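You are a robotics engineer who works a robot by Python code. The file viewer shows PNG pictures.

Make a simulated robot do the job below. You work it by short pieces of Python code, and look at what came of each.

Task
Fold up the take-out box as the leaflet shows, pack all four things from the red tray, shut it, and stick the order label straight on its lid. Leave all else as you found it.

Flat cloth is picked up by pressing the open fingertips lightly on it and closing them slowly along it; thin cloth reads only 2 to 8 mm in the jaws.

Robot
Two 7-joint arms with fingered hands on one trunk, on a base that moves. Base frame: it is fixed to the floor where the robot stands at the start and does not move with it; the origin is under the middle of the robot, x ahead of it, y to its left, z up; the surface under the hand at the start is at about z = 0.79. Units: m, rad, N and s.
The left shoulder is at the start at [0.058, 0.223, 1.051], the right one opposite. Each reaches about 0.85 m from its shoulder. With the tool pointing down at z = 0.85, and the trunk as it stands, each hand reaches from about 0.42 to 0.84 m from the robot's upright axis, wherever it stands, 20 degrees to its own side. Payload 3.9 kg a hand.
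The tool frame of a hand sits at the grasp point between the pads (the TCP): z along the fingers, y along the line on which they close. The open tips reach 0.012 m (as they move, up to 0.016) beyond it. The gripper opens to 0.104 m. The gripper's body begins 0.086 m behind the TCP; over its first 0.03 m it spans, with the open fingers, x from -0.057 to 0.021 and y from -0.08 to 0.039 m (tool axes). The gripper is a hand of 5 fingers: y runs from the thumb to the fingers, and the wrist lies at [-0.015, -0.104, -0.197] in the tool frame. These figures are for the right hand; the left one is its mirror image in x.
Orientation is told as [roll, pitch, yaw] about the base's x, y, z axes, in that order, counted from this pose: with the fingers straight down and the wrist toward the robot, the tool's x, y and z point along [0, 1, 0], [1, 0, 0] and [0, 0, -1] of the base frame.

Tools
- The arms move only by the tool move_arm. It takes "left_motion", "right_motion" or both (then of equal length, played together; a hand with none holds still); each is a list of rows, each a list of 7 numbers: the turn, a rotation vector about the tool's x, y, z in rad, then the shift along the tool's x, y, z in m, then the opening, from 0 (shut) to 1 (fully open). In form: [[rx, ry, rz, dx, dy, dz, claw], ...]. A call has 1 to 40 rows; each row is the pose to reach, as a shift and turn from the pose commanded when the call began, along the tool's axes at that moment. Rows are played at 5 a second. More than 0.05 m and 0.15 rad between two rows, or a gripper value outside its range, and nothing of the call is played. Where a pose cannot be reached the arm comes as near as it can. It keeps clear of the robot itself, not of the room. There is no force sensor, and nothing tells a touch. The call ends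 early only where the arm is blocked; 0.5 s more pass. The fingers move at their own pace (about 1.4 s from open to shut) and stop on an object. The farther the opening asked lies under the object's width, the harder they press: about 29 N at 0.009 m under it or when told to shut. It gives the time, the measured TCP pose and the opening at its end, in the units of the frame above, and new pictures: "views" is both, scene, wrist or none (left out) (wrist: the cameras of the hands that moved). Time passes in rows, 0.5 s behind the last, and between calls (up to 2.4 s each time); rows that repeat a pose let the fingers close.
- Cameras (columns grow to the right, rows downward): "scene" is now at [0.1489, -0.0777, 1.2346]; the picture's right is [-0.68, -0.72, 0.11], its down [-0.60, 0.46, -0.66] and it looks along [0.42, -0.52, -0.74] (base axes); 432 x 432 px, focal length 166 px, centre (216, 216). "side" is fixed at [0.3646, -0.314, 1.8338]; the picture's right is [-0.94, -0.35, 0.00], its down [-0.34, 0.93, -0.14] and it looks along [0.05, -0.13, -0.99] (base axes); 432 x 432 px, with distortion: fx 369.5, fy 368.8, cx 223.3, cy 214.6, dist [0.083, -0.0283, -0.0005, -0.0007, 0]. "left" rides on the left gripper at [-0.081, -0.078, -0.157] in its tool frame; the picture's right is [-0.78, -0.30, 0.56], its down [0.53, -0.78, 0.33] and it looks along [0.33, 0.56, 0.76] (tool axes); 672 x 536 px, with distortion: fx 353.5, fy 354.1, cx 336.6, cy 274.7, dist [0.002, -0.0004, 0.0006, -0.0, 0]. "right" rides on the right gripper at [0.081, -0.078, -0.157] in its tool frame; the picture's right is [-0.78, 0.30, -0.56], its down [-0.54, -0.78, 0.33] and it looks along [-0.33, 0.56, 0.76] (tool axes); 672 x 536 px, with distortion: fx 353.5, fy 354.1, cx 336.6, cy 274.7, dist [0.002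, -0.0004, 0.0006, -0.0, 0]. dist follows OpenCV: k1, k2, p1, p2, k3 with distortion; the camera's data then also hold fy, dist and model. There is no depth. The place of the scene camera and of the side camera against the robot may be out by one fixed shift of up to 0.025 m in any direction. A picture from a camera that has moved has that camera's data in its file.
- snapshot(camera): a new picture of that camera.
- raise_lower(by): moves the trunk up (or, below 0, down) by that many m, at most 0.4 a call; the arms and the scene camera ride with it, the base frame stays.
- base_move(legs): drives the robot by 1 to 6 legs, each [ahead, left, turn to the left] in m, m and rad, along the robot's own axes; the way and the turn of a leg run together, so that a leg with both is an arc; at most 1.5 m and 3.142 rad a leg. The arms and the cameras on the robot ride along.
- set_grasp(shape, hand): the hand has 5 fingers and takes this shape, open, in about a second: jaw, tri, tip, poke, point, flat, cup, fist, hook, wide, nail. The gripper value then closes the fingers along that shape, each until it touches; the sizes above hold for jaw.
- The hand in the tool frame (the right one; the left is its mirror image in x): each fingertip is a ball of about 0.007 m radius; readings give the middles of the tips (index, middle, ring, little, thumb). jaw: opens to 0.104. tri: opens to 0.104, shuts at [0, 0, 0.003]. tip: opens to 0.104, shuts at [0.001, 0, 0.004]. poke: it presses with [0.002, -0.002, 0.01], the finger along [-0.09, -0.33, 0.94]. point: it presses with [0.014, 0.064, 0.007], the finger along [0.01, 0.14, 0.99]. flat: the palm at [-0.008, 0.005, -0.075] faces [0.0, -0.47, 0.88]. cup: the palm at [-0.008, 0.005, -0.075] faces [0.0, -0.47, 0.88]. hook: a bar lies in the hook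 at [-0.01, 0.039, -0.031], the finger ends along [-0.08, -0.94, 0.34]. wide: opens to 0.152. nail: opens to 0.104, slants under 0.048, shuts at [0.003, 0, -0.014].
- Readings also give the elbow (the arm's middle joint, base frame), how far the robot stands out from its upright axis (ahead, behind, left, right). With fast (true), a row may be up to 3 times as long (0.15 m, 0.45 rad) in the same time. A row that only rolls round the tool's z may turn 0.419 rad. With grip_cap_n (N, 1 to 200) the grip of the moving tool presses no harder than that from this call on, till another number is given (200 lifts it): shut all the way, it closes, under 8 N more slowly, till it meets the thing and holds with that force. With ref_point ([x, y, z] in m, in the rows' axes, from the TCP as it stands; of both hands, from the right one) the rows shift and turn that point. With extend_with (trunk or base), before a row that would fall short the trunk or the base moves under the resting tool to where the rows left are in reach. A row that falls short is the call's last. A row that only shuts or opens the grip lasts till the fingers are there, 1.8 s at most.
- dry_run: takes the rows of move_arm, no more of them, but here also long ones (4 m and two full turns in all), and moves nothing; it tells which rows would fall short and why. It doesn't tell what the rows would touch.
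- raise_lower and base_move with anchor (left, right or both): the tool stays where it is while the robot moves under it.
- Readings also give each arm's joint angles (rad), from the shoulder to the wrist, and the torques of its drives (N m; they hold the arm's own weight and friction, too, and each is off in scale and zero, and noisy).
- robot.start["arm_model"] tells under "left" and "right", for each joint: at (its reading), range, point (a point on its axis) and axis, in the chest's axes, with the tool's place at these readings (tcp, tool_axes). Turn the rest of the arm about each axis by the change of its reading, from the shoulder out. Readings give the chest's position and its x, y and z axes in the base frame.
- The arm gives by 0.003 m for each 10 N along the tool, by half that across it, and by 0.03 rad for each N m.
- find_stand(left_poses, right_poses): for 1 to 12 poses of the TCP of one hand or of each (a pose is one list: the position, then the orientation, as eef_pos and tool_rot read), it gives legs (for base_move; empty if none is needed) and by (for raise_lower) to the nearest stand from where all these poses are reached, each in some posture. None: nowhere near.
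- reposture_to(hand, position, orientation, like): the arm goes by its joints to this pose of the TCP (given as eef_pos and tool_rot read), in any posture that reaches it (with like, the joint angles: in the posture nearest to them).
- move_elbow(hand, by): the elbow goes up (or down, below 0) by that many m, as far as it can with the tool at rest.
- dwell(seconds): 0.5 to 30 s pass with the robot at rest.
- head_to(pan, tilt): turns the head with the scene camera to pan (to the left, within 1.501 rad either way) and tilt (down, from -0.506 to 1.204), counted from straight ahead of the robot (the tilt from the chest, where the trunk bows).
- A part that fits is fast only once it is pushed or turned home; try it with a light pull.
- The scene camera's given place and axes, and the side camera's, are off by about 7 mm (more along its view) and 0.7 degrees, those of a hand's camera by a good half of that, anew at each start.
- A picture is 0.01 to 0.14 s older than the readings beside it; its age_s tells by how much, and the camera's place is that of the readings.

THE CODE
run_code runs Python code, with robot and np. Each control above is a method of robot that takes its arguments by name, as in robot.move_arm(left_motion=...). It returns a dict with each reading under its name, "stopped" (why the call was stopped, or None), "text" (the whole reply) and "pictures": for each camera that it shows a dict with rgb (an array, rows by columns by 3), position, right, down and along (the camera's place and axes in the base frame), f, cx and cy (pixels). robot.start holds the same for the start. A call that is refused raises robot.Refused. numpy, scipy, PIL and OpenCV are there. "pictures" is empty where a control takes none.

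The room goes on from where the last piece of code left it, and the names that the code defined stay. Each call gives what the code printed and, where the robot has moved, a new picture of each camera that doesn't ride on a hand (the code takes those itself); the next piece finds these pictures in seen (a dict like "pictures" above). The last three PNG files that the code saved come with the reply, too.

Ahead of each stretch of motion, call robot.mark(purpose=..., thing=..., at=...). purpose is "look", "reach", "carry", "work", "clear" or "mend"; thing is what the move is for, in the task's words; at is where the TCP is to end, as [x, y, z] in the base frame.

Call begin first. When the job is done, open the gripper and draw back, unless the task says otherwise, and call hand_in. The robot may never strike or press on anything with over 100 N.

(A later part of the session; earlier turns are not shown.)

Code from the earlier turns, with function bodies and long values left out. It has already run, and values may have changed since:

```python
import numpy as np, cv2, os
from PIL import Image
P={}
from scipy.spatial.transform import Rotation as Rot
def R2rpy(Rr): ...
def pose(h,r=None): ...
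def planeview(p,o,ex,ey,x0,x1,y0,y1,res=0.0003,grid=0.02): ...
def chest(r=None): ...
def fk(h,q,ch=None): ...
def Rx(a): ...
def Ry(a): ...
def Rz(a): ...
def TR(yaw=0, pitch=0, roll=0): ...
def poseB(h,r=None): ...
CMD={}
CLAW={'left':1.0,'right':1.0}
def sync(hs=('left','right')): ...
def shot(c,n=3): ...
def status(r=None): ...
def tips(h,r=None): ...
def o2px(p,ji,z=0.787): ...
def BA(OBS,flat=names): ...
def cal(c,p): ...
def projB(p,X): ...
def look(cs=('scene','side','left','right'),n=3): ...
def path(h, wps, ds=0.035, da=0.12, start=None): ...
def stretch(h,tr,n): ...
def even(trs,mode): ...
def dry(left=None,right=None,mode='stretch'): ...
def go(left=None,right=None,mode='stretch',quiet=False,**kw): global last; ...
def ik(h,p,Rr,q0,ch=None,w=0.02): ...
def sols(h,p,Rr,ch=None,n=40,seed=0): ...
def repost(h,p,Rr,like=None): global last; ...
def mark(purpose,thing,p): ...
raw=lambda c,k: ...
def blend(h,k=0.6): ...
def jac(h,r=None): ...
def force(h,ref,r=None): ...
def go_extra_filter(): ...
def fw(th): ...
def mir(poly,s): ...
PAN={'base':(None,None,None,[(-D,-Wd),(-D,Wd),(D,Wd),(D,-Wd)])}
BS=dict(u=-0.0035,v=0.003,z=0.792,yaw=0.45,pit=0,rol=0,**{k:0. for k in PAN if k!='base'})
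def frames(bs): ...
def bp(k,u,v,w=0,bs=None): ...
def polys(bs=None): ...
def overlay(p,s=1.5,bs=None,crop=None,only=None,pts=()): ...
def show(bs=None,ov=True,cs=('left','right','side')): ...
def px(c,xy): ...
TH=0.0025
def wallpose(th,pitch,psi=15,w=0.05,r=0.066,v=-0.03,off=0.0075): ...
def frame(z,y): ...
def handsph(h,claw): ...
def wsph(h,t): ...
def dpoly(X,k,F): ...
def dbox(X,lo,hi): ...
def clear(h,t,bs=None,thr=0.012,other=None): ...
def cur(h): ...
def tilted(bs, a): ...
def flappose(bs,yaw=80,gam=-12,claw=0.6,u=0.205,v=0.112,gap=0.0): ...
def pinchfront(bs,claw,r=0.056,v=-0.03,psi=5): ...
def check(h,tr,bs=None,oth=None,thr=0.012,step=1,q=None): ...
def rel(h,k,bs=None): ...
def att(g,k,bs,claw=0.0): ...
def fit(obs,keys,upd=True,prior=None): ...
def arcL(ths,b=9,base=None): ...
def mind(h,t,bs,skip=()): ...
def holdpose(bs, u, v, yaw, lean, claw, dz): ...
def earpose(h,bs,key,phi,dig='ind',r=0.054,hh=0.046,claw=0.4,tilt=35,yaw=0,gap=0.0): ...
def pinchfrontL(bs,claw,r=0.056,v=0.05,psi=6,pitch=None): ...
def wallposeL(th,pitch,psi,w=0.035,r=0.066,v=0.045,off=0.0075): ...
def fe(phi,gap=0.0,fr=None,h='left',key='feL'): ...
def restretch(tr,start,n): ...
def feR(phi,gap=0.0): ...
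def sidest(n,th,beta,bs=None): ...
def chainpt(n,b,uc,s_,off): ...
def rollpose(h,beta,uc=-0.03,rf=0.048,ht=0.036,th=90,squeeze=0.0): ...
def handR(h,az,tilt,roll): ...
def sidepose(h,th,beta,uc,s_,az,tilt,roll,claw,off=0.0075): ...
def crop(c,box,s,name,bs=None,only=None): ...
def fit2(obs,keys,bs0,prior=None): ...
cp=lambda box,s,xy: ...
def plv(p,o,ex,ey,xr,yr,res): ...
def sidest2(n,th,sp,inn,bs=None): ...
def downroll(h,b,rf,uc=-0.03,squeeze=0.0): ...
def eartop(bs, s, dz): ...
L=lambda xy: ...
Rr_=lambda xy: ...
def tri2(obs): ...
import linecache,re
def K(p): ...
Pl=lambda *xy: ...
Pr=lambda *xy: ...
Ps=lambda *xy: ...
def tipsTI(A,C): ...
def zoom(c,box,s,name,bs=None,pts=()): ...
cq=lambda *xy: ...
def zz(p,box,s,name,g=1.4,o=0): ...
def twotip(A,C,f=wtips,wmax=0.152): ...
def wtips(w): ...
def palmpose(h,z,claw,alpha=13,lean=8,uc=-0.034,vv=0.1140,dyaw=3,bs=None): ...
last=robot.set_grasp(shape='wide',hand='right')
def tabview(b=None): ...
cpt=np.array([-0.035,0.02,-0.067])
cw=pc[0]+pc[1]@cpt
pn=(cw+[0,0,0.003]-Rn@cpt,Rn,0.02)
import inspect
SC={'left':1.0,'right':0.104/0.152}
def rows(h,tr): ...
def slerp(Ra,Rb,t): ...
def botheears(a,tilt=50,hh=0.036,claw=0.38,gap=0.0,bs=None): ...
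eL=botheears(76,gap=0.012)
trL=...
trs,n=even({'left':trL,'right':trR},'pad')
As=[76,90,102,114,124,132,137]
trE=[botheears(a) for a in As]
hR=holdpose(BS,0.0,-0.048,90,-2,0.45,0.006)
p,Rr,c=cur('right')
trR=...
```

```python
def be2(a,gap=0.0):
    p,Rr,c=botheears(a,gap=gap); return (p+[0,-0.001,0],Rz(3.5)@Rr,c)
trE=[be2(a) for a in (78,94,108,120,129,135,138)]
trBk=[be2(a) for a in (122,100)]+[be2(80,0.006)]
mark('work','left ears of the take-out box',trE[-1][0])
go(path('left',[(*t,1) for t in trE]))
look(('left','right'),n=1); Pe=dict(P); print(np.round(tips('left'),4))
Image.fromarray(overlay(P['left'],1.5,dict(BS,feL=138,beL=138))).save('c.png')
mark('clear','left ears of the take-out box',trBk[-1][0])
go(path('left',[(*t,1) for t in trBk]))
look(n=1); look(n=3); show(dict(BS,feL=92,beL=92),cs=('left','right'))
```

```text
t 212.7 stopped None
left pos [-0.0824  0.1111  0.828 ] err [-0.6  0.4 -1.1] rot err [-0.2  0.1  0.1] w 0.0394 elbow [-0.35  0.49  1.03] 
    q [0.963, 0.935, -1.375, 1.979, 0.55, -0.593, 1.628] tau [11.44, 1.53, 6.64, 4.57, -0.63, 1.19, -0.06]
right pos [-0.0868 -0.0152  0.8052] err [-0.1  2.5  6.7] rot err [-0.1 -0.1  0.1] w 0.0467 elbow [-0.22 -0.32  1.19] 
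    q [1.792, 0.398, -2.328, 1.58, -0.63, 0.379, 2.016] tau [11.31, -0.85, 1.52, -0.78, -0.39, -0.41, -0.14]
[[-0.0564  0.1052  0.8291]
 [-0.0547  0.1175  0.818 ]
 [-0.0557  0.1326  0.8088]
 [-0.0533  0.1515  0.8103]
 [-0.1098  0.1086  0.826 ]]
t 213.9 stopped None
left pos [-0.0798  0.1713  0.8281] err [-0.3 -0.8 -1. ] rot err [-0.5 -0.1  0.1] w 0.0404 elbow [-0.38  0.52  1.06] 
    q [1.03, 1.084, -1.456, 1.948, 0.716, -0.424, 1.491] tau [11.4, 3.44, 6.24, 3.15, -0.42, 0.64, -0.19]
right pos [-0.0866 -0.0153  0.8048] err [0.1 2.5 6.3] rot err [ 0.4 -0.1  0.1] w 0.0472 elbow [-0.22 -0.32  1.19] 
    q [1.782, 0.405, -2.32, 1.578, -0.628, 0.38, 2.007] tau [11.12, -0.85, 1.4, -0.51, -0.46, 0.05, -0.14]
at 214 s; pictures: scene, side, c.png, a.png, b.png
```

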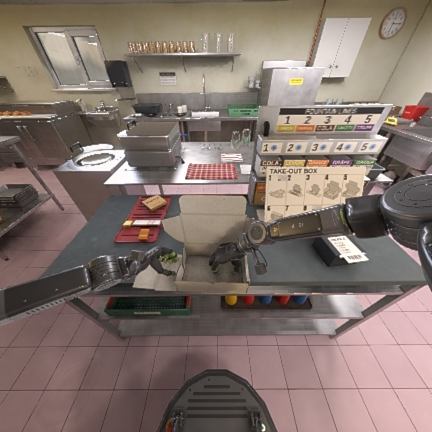

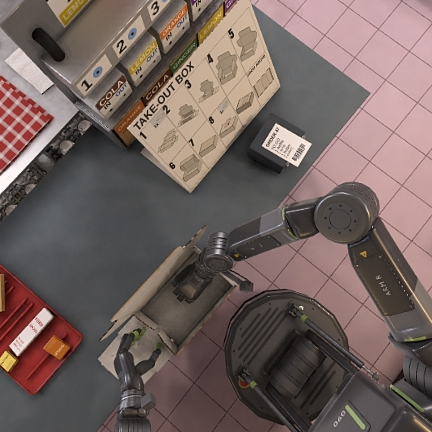

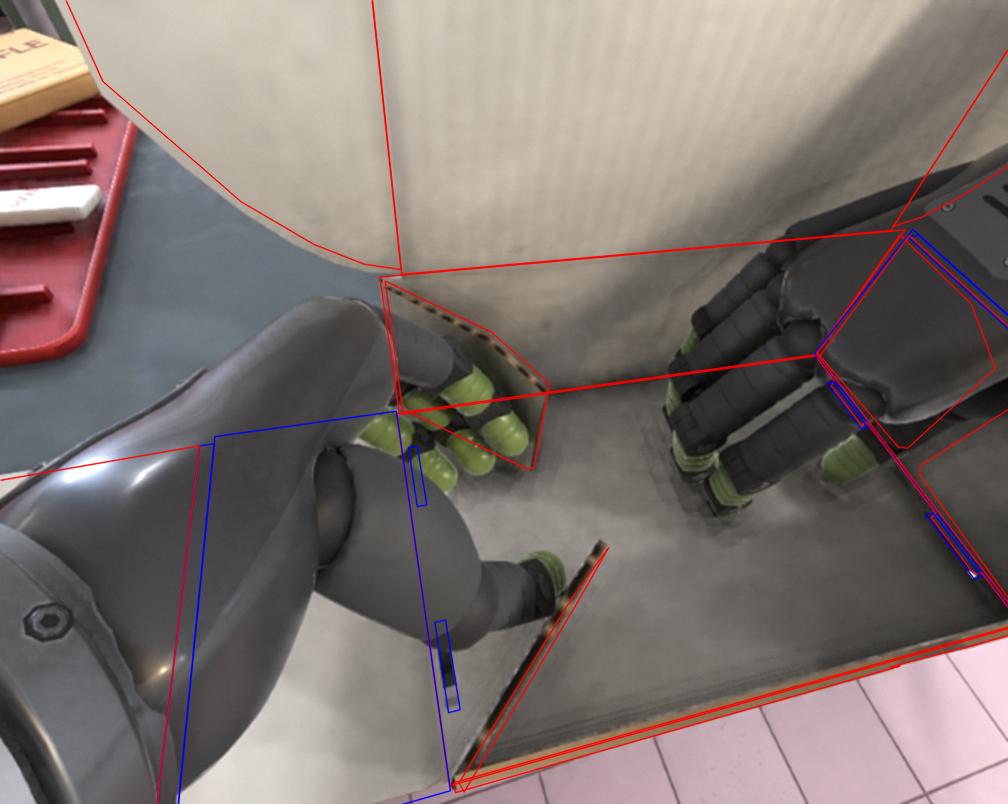

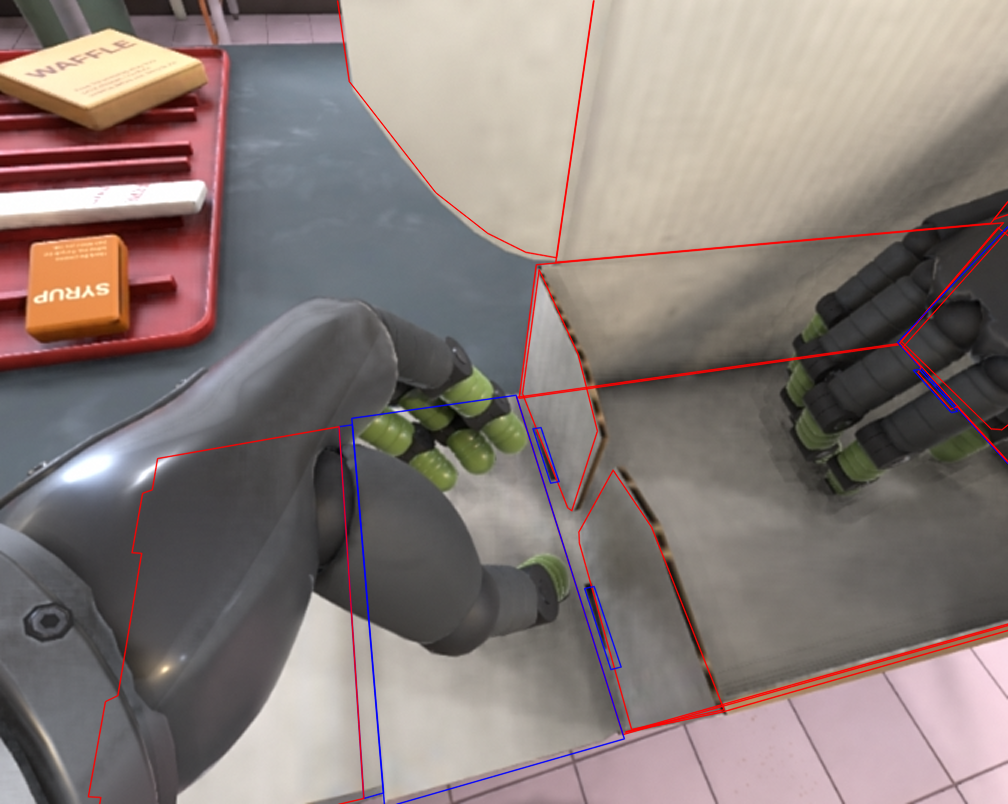

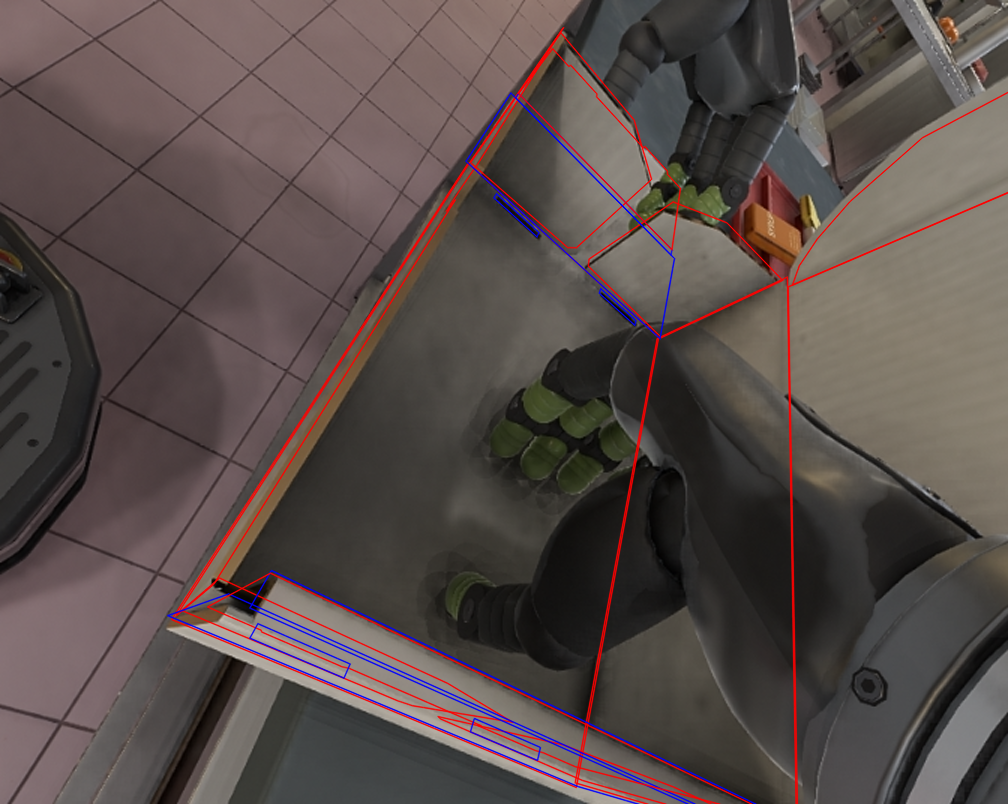

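```python
BS.update(feL=93,beL=93,soR=88)
K1=[(0,0,-0.092,0.058,58,-3,0,0.65,0.016),(0,0,-0.0665,0.058,58,-3,0,0.65,0.016)]
K2=[(0,0,-0.0665,0.058,58,-3,0,0.65),(12,0,-0.0665,0.059,58,-3,0,0.65),(25,0,-0.0665,0.06,58,-2,0,0.65),(40,0,-0.066,0.062,60,3,0,0.6),(54,0,-0.065,0.064,66,12,6,0.55),(66,0,-0.063,0.067,74,22,24,0.48),(75,0,-0.057,0.070,82,30,48,0.42),(81,0,-0.049,0.072,87,35,70,0.38),(85,0,-0.041,0.075,90,37,90,0.38)]
K3=[(87,10,-0.038,0.095,90,36,90,0.52),(89,24,-0.037,0.115,90,33,90,0.66),(90,40,-0.036,0.130,90,31,90,0.74)]
SP=[sidepose('left',*k) for k in K1+K2+K3]
RP=[rollpose('left',b_,ht=np.interp(b_,[55,180],[0.040,0.032])) for b_ in (55,70,85,100,115,130,145,160,172,180)]
check('left',[a for a,b in SP+RP],[b for a,b in SP+RP],oth=cur('right'),thr=0.008)
p,Rr,c=cur('left'); t0=SP[0][0]
trA=path('left',[(p+[-0.045,0.02,0.003],slerp(Rr,t0[1],0.2),0.5),(t0[0]+[-0.014,0,0.045],slerp(Rr,t0[1],0.65),0.65),(t0[0]+[-0.008,0,0.014],slerp(Rr,t0[1],0.92),0.65),t0])
print('approach'); check('left',trA,BS,thr=0.012)
trS=path('left',[(*a,1) for a,b in SP[1:]],start=trA[-1]); trRo=path('left',[(*a,1) for a,b in RP],start=trS[-1])
print(len(trA),len(trS),len(trRo))
r=dry(trA+trS+trRo)
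```

```text
2 [-0.182  0.19   0.776]  soL:ind2 1,indT 1; spL:ind2 1,indT 4,ind1 6; inL:ind2 2,ind1 4
  3 [-0.182  0.191  0.789]  soL:indT 1,ind2 4; spL:ind2 6,indT 6; inL:ind2 6
  4 [-0.182  0.19   0.803]  soL:indT 0,ind2 6
  5 [-0.18   0.188  0.819]  soL:indT 1
  6 [-0.178  0.186  0.829]  soL:indT 0
  7 [-0.17   0.188  0.834]  soL:indT 1,ind2 8; spL:indT 6,ind2 8
  8 [-0.153  0.19   0.837]  soL:indT 1,ind2 5; spL:indT 3,ind2 5; inL:ind2 5,indT 5
  9 [-0.132  0.188  0.841]  soL:indT 0,ind2 4,midT 5,mid2 7; spL:indT 2,ind2 3,mid2 7,midT 7; inL:ind2 3,indT 3,mid2 8,midT 8
  10 [-0.114  0.183  0.847]  soL:indT 0,midT 0,ringT 3,ind2 6; spL:midT 1,indT 2,ind2 3,mid2 3; inL:indT 2,mid2 2,midT 2,ind2 3
  11 [-0.111  0.183  0.862]  spL:midT 4,indT 5,ringT 8; inL:midT 0,indT 1,ringT 3,ind2 7
  12 [-0.111  0.171  0.876]  inL:midT 0,indT 1,ringT 3
  13 [-0.11   0.151  0.88 ]  inL:midT 0,indT 1,ringT 3
  14 [-0.111  0.137  0.874]  feL:thT 5; soL:thT 1; inL:midT -1,indT 0,ringT 2
  15 [-0.111  0.132  0.868]  feL:thT 5; soL:thT 1; inL:midT -1,indT 0,ringT 2
  16 [-0.111  0.129  0.862]  feL:thT 5; soL:thT 1; inL:midT -1,indT 0,ringT 2
  17 [-0.111  0.128  0.855]  feL:thT 5; soL:thT 1; inL:indT -1,midT -1,ringT 2
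  18 [-0.111  0.128  0.849]  feL:thT 5; soL:thT 1; inL:indT -1,midT -1,ringT 1
  19 [-0.111  0.13   0.842]  feL:thT 5; soL:thT 1; inL:indT -1,midT -1,ringT 1
  20 [-0.111  0.133  0.836]  feL:thT 5; soL:thT 1; inL:indT -1,midT -1,ringT 0,litT 7
  21 [-0.111  0.138  0.831]  feL:thT 5; soL:thT 1; inL:indT -1,midT -1,ringT 0,litT 5
  22 [-0.111  0.142  0.829]  feL:thT 5; soL:thT 1; inL:indT -1,midT -1,ringT 0,litT 3
  23 [-0.111  0.145  0.827]  beL:litT 4,ringT 5; feL:midT 2,ringT 2,indT 3,thT 5; soL:thT 1,indT 7,midT 7,ringT 7; inL:indT -1,midT 0,ringT 0,litT 2
  q end [ 1.77  0.7  -2.21  1.68 -0.79  0.62  1.95]
approach
  0 [-0.102  0.182  0.831]  soL:litT 11,ringT 12; spL:litT 11
  1 [-0.124  0.192  0.832]  soL:litT 11,ringT 12; spL:litT 9; inL:litT 9
  2 [-0.149  0.192  0.827]  soL:litT 3,ringT 6; spL:litT 1,lit2 11,ringT 12; inL:litT 1,lit2 8; table:litT 4,ringT 9,lit2 11
  3 [-0.173  0.191  0.822]  soL:litT -4,ringT 0,ring2 6,lit2 9; spL:litT -7,lit2 4,ring2 6,ringT 6; inL:litT -4,lit2 -1,lit1 6,ring2 9; table:lit2 9,litT 9,ringT 11
  4 [-0.197  0.191  0.818]  soL:ring2 1,ringT 1,litT 5,lit2 9; spL:ring2 5,ringT 5,litT 7,lit2 8; inL:lit2 6,litT 6,ring2 8,ringT 8
  q end [-0.46  0.42 -0.2   1.75 -0.    0.48  1.86]
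10 24 10
44 rows: every row is in reach
left fingertips at the last pose, as now bent (base frame): [[0.422, -0.099, 0.823], [0.438, -0.105, 0.823], [0.453, -0.111, 0.826], [0.465, -0.119, 0.839], [0.448, -0.05, 0.824]]
at 214 s; pictures: scene, side
```

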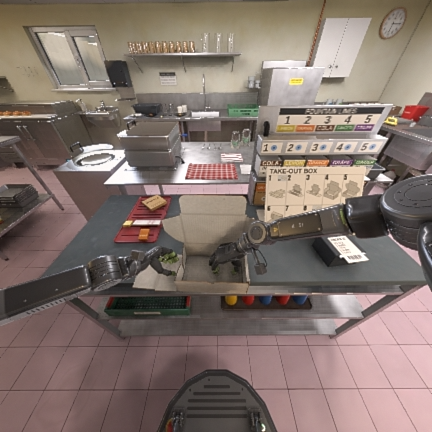

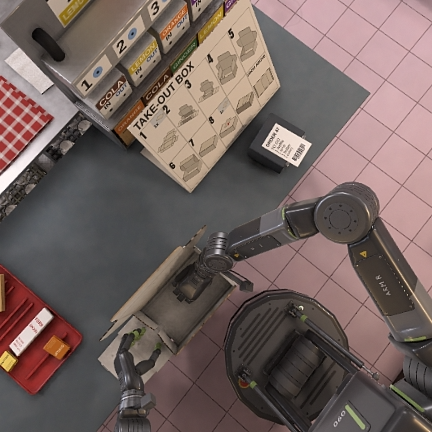

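```python
p,Rr,c=cur('left'); t0=SP[0][0]; print(t0[0])
trA=path('left',[(p+[-0.05,0.015,0.018],slerp(Rr,t0[1],0.2),0.5),(np.r_[t0[0][0]-0.008,t0[0][1],0.842],slerp(Rr,t0[1],0.55),0.62),(t0[0]+[-0.016,0,0.03],slerp(Rr,t0[1],0.85),0.65),t0])
print('approach'); check('left',trA,BS,thr=0.012)
trS=path('left',[(*a,1) for a,b in SP[1:]],start=trA[-1])
r=dry(trA+trS[:5])
if 'every row' in r['text'] and min(mind('left',t,BS) if False else 1 for t in trA)>0:
    pass
```

```text
[-0.20719707  0.19052205  0.76782505]
approach
  q end [-0.47  0.37 -0.14  1.75 -0.16  0.48  1.99]
16 rows: every row is in reach
left fingertips at the last pose, as now bent (base frame): [[0.414, -0.012, 0.824], [0.413, -0.011, 0.807], [0.413, -0.008, 0.79], [0.414, 0.006, 0.776], [0.359, -0.019, 0.818]]
at 214 s; pictures: scene, side
```

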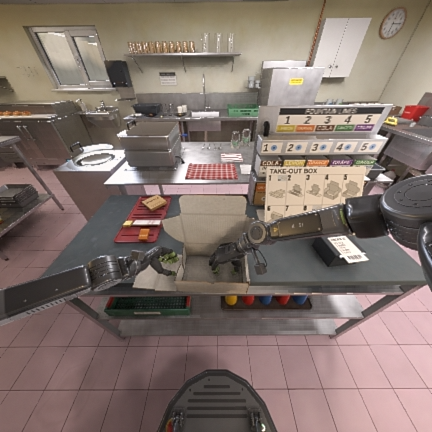

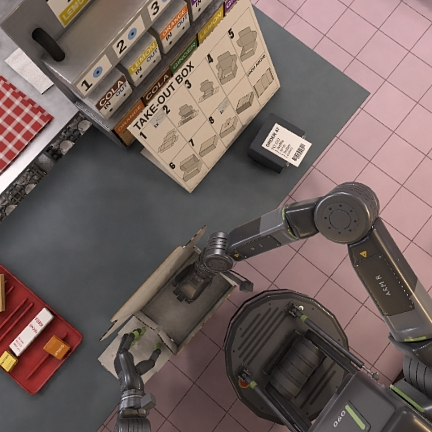

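```python
mark('reach','take-out box left side wall',trA[-1][0])
go(trA,quiet=True); ref=last
mark('work','take-out box left side wall',trS[4][0])
go(trS[:5])
print(np.round(tips('left'),4), force('left',ref))
look(n=1); look(n=2); b=sidest('L',40,0); show(b)
```

```text
t 218.2 stopped None
left pos [-0.1823  0.1875  0.8174] err [-2.4 -0.7 -1.4] rot err [-0.1 -0.1  0.3] w 0.0557 elbow [-0.65  0.38  0.89] 
    q [-0.464, 0.431, -0.093, 1.969, -0.628, 0.236, 2.475] tau [1.24, 2.46, 2.29, 9.0, 0.03, 1.21, -0.22]
right pos [-0.087  -0.0148  0.8053] err [-0.3  3.   6.8] rot err [ 0.3 -0.3  0.1] w 0.0466 elbow [-0.22 -0.32  1.19] 
    q [1.785, 0.401, -2.321, 1.576, -0.63, 0.38, 2.009] tau [10.62, -0.6, 1.33, -0.68, -0.36, 0.31, -0.11]
[[-0.1487  0.2011  0.8228]
 [-0.1484  0.2019  0.8061]
 [-0.1486  0.2072  0.7893]
 [-0.1537  0.2187  0.7764]
 [-0.2104  0.1693  0.8171]] [0.9 0.1 3.3]
at 218 s; pictures: scene, side, a.png, b.png, c.png
```

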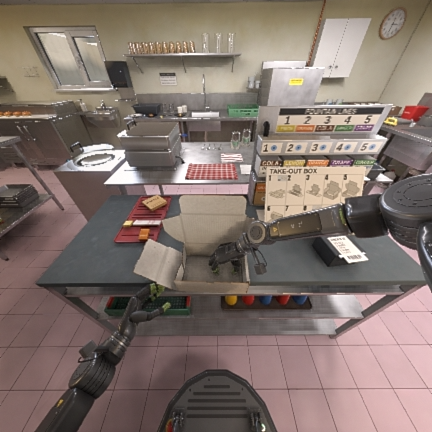

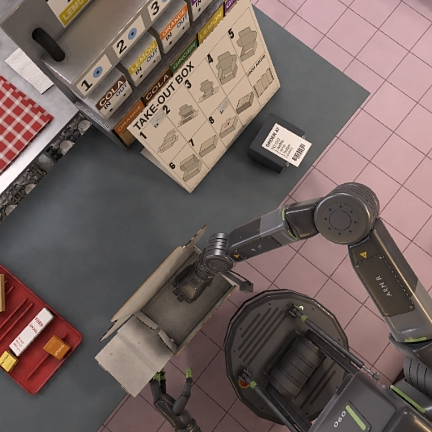

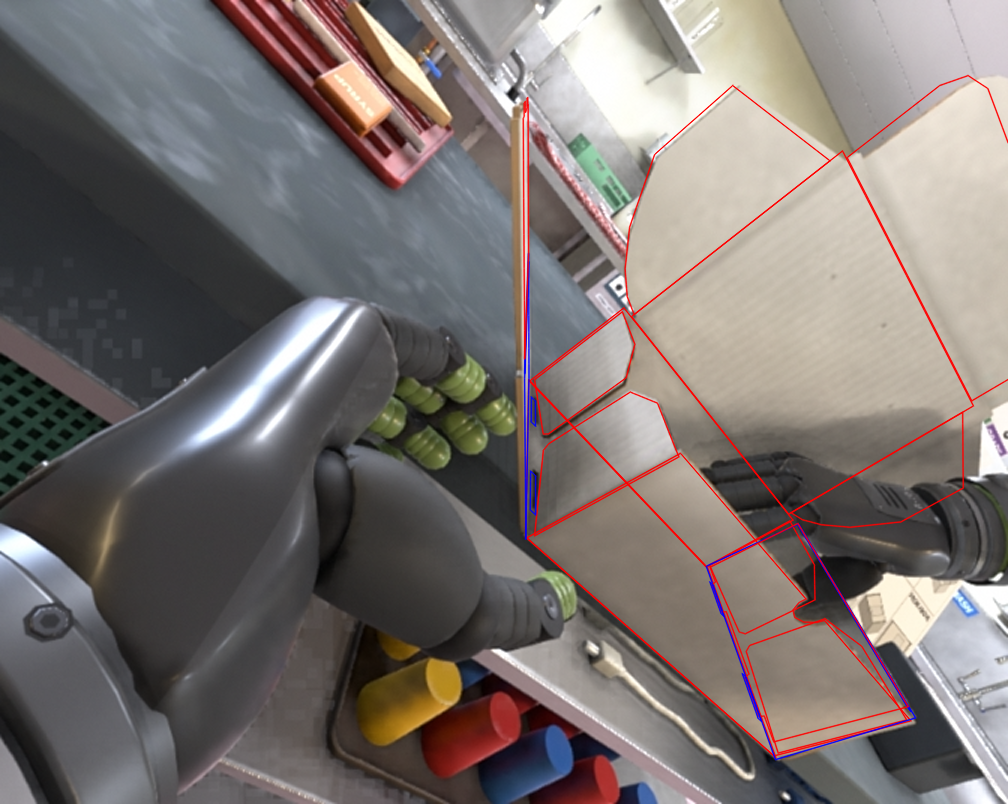

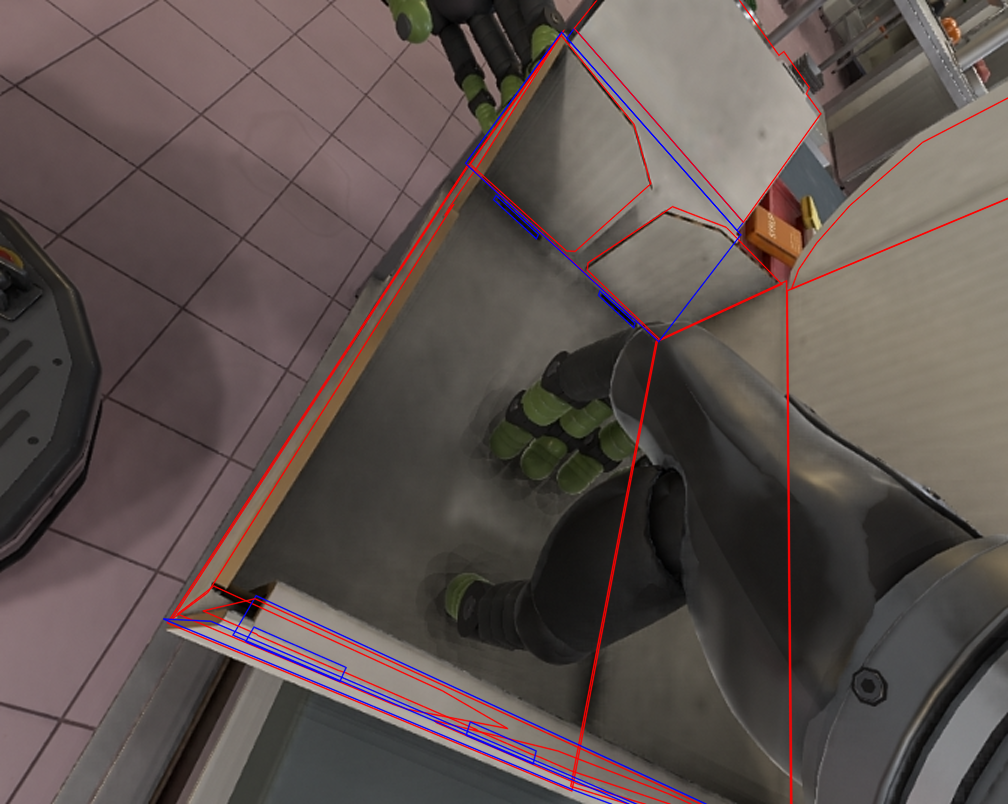

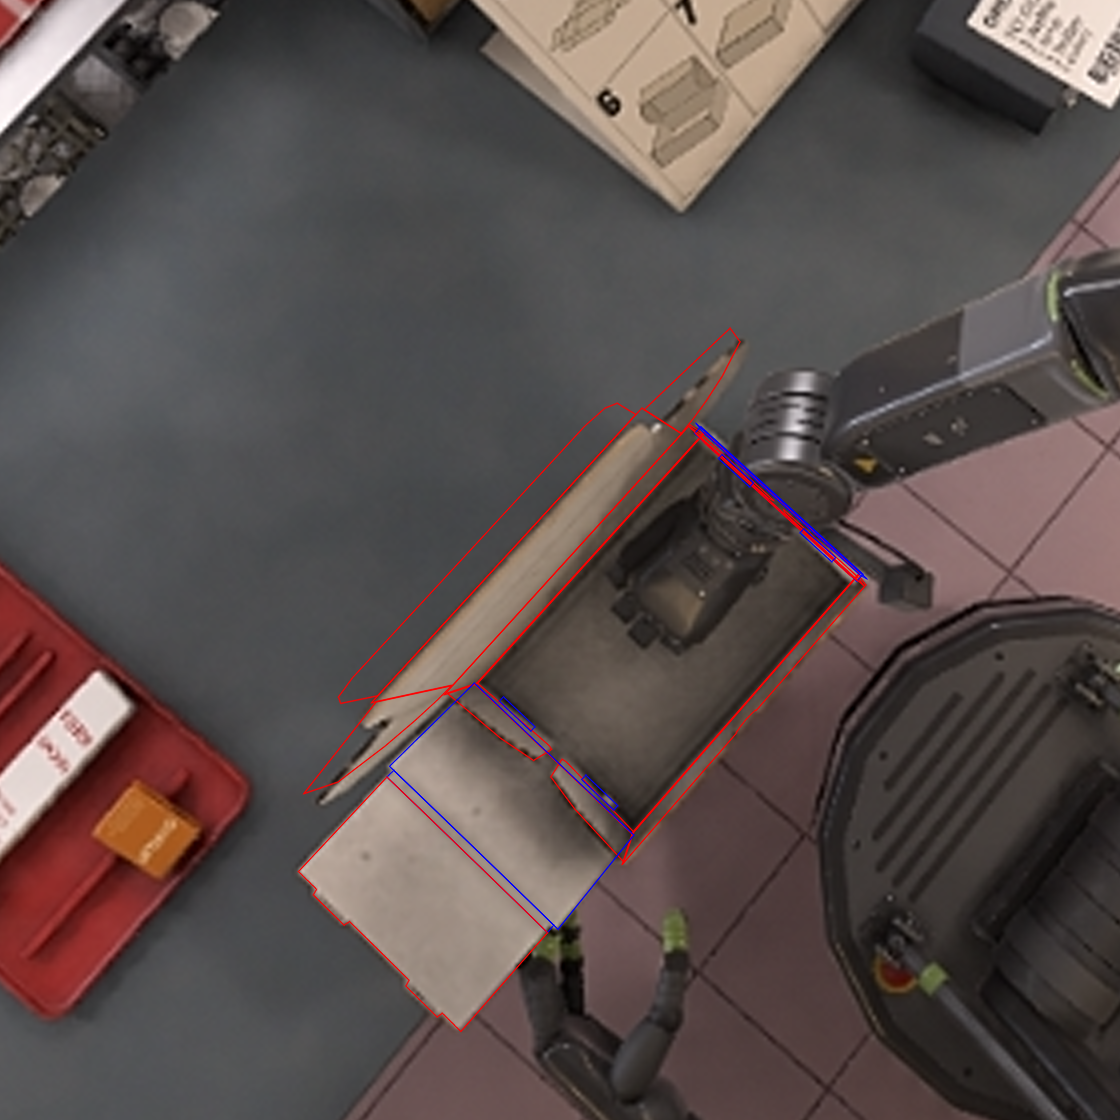

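```python
mark('work','take-out box left side wall',trS[-1][0])
go(trS[5:])
print(np.round(tips('left'),4), force('left',ref))
look(n=1); look(n=3); b=sidest('L',90,40); show(b)
```

```text
t 222.7 stopped None
left pos [-0.111   0.1512  0.8795] err [-0.7  0.1 -0.8] rot err [-0.3 -0.3  0.2] w 0.0781 elbow [-0.39  0.4   0.9 ] 
    q [0.473, 0.527, -0.319, 1.304, -0.867, 1.477, 1.585] tau [10.95, 3.14, 2.84, 6.23, 0.72, -0.23, -0.17]
right pos [-0.087  -0.0148  0.8051] err [-0.3  3.   6.6] rot err [ 0.1 -0.1 -0. ] w 0.0466 elbow [-0.22 -0.32  1.19] 
    q [1.787, 0.396, -2.328, 1.576, -0.63, 0.379, 2.016] tau [11.73, -1.54, 1.11, -0.87, -0.55, -0.33, -0.16]
[[-0.1183  0.1227  0.9227]
 [-0.101   0.1247  0.9166]
 [-0.0836  0.1256  0.9183]
 [-0.0687  0.1383  0.9272]
 [-0.1097  0.172   0.8382]] [6.2 4.3 4.4]
at 223 s; pictures: scene, side, a.png, b.png, c.png
```

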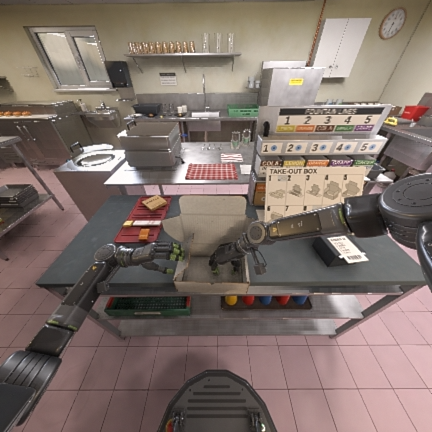

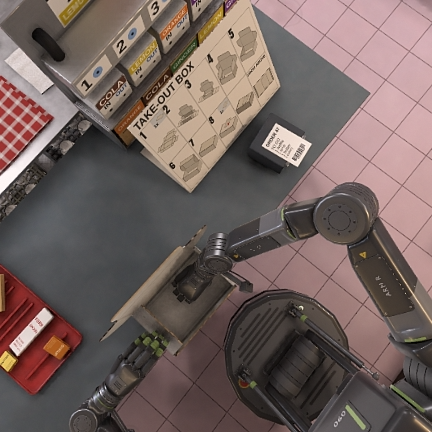

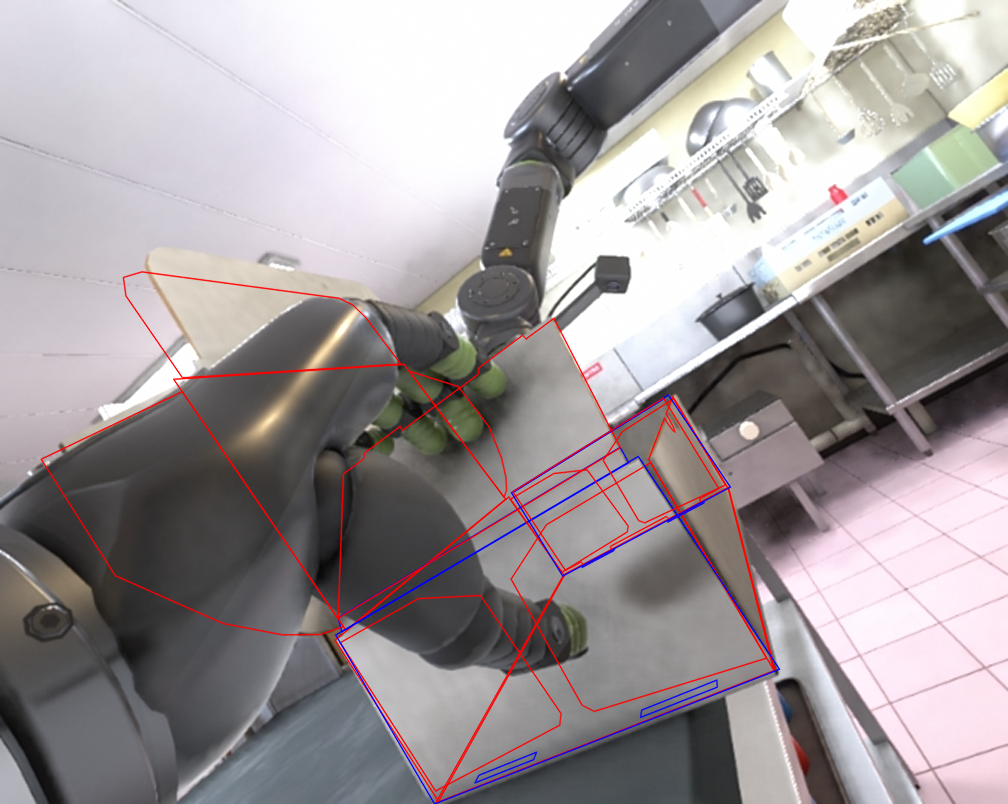

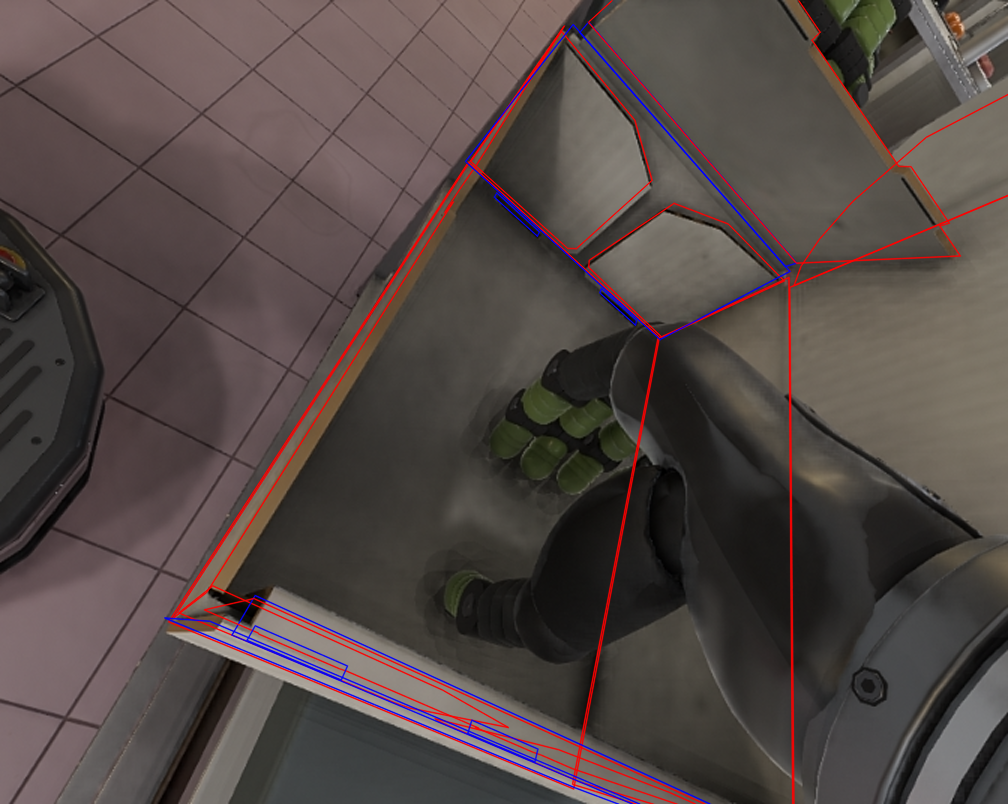

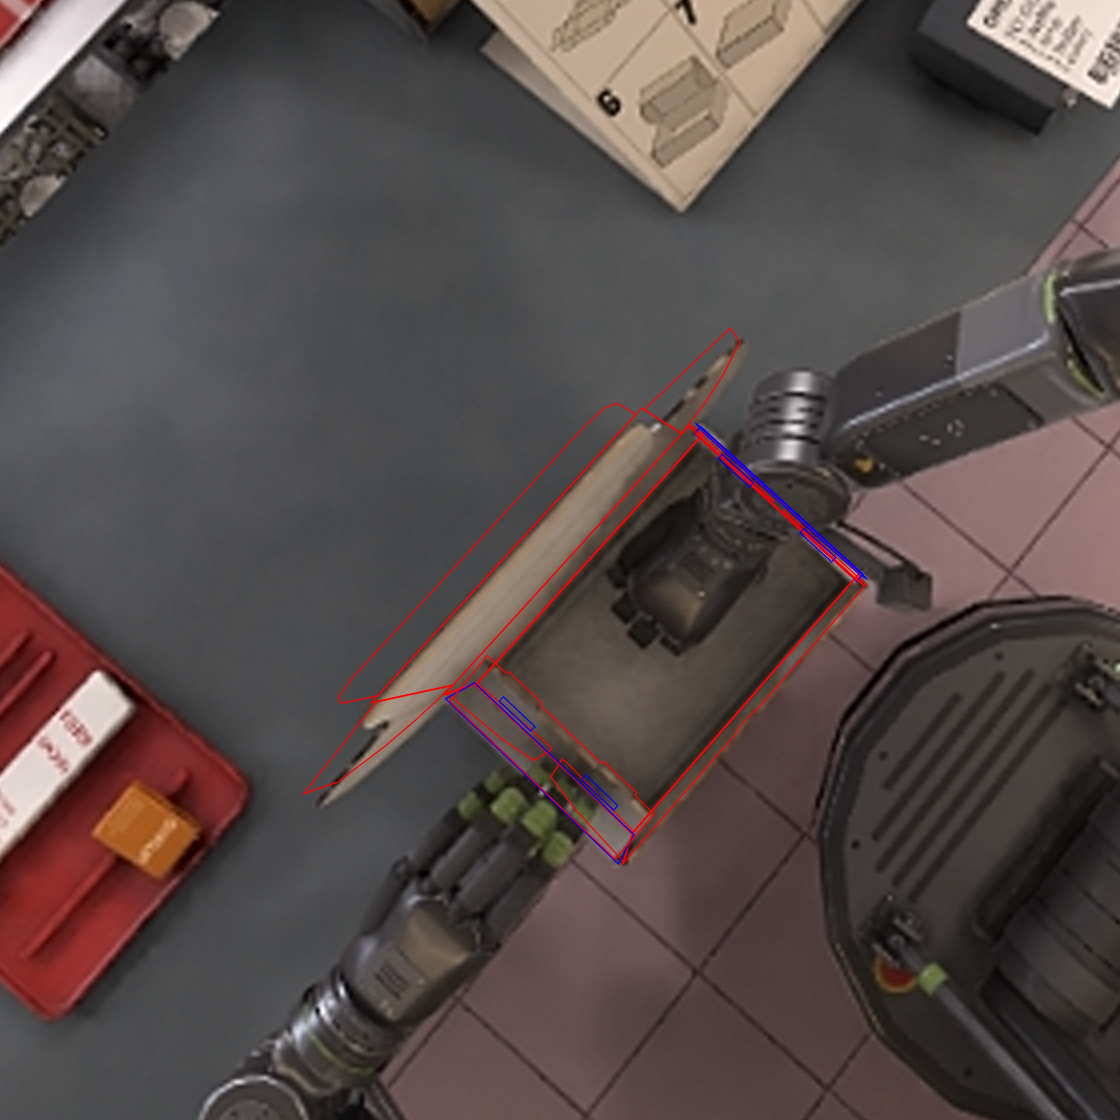

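```python
print([round(s[1]['inL']*2) for s in RP])
trRo=path('left',[(*a,1) for a,b in RP])
ref=last
mark('work','take-out box left inner wall',trRo[5][0])
go(trRo[:6])
print(np.round(tips('left'),4), force('left',ref)); print(last['left_fingertips'])
look(n=1); look(n=3); b=RP[5][1]; show(b,cs=('left','right')); zoom('right',(330,0,560,230),5,'c.png')
```

```text
[55, 70, 85, 100, 115, 130, 145, 160, 172, 180]
t 224.4 stopped None
left pos [-0.1121  0.1294  0.8411] err [-1.  -0.4 -0.8] rot err [-0.1  0.   0.4] w 0.0529 elbow [-0.36  0.43  0.94] 
    q [0.644, 0.654, -0.613, 1.607, -1.372, 1.274, 1.991] tau [11.58, 4.26, 5.02, 4.85, 0.53, -0.58, -0.15]
right pos [-0.0863 -0.0153  0.8051] err [0.3 2.5 6.6] rot err [ 0.2 -0.2  0.2] w 0.0466 elbow [-0.22 -0.32  1.19] 
    q [1.787, 0.4, -2.325, 1.576, -0.63, 0.382, 2.011] tau [11.25, -1.27, 0.73, -0.69, -0.38, -0.02, 0.0]
[[-0.1194  0.0963  0.8502]
 [-0.102   0.095   0.8508]
 [-0.0851  0.0983  0.8519]
 [-0.0708  0.1019  0.8648]
 [-0.1112  0.1579  0.8259]] [2.3 3.5 2.1]
[[-0.0063, 0.0343, 0.0042], [0.0112, 0.0352, 0.0039], [0.028, 0.0321, 0.0015], [0.0422, 0.0332, -0.012], [0.0, -0.0322, 0.0033]]
at 225 s; pictures: scene, side, a.png, b.png, c.png
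```

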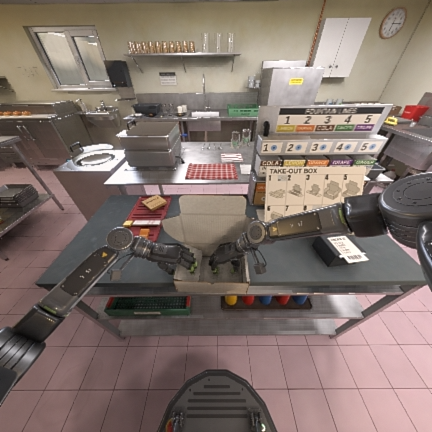

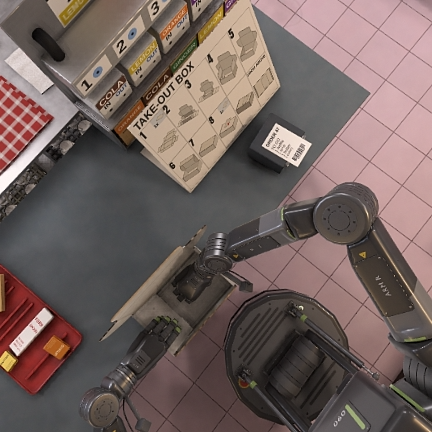

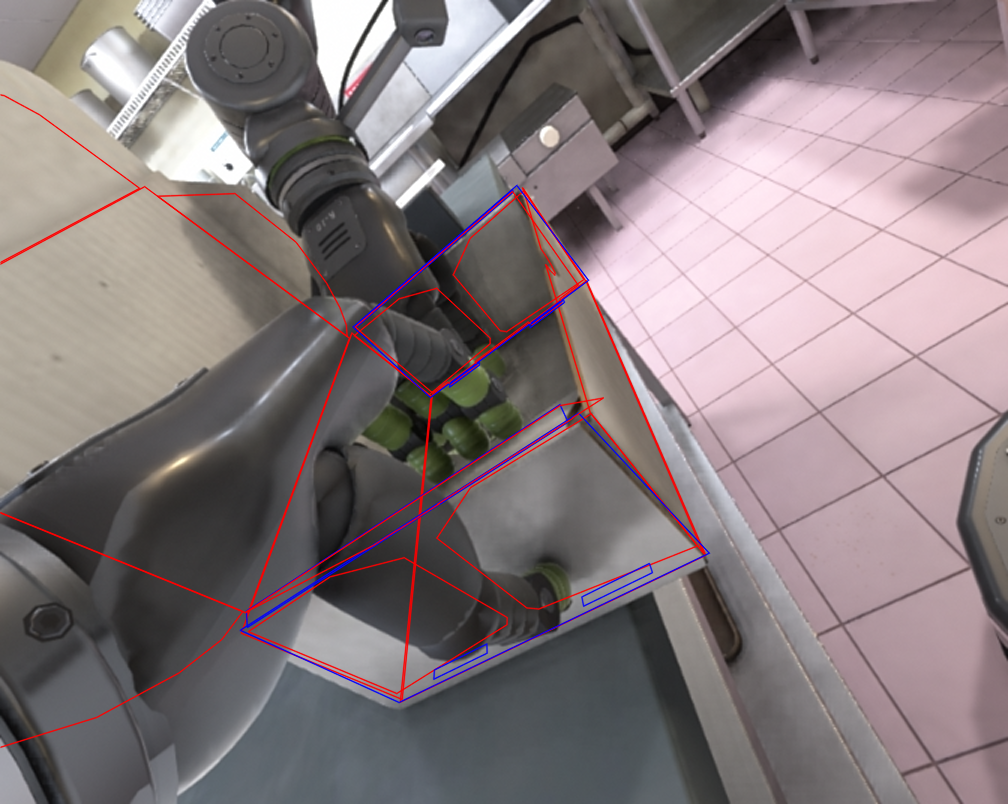

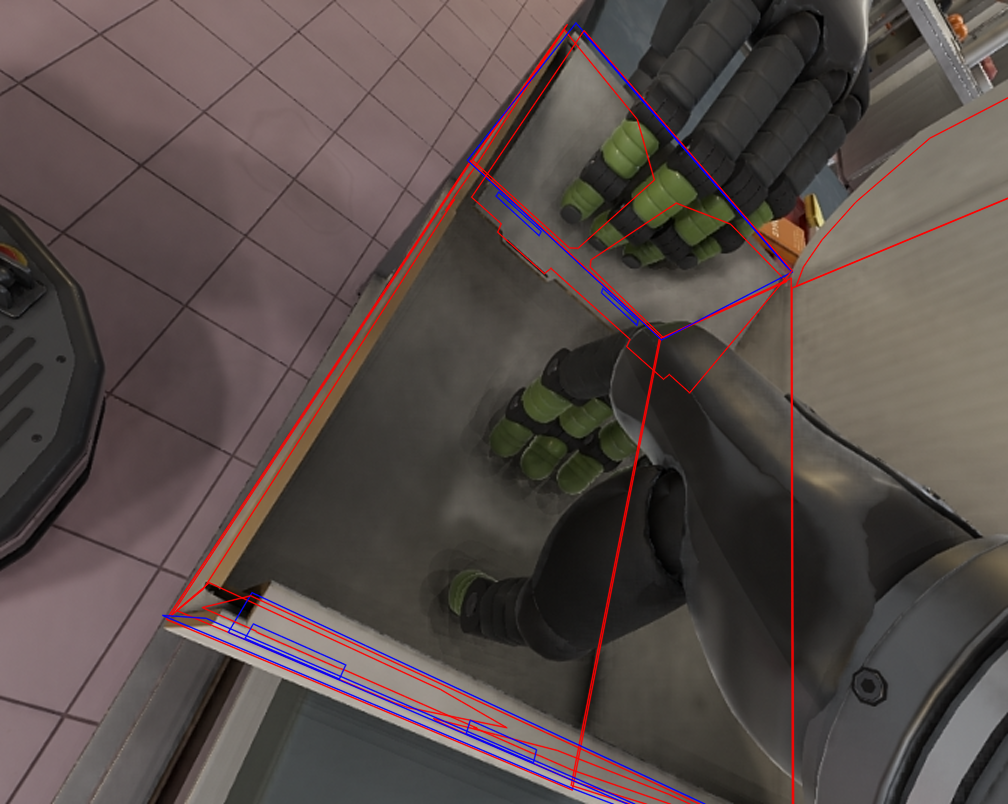

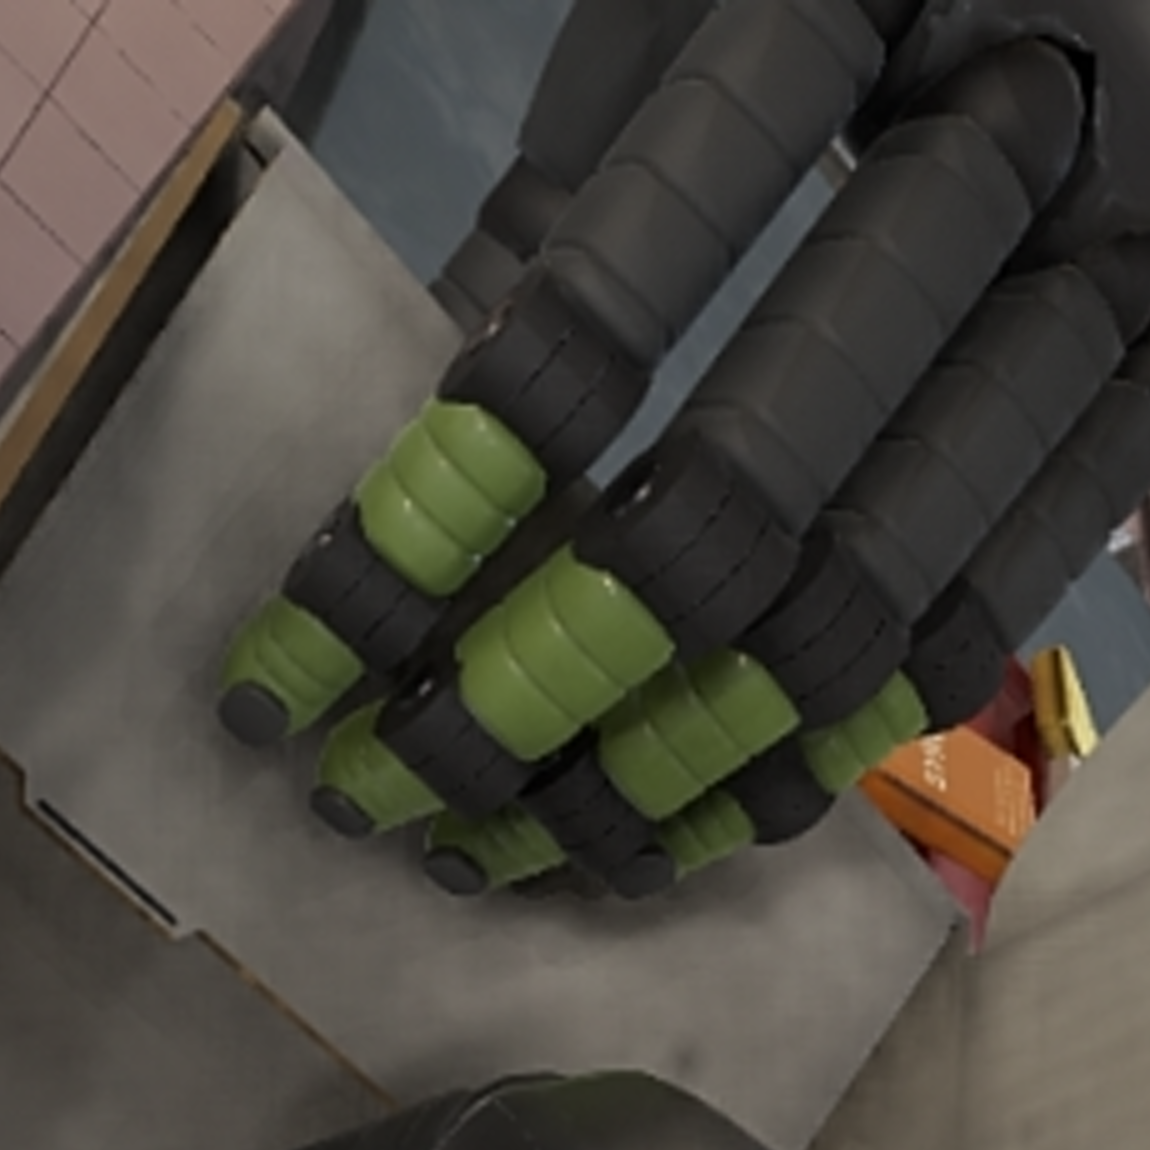

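```python
zz(P['left'],(355,250,415,300),16,'a.png',1.3,0); zz(P['right'],(365,5,415,50),18,'b.png',1.5,0)
b=RP[5][1]
Image.fromarray(overlay(P['left'],16,b,(355,250,415,300),only=['soL','spL','inL','front','feL'])).save('c.png')
```

```text
at 225 s; pictures: a.png, b.png, c.png
```

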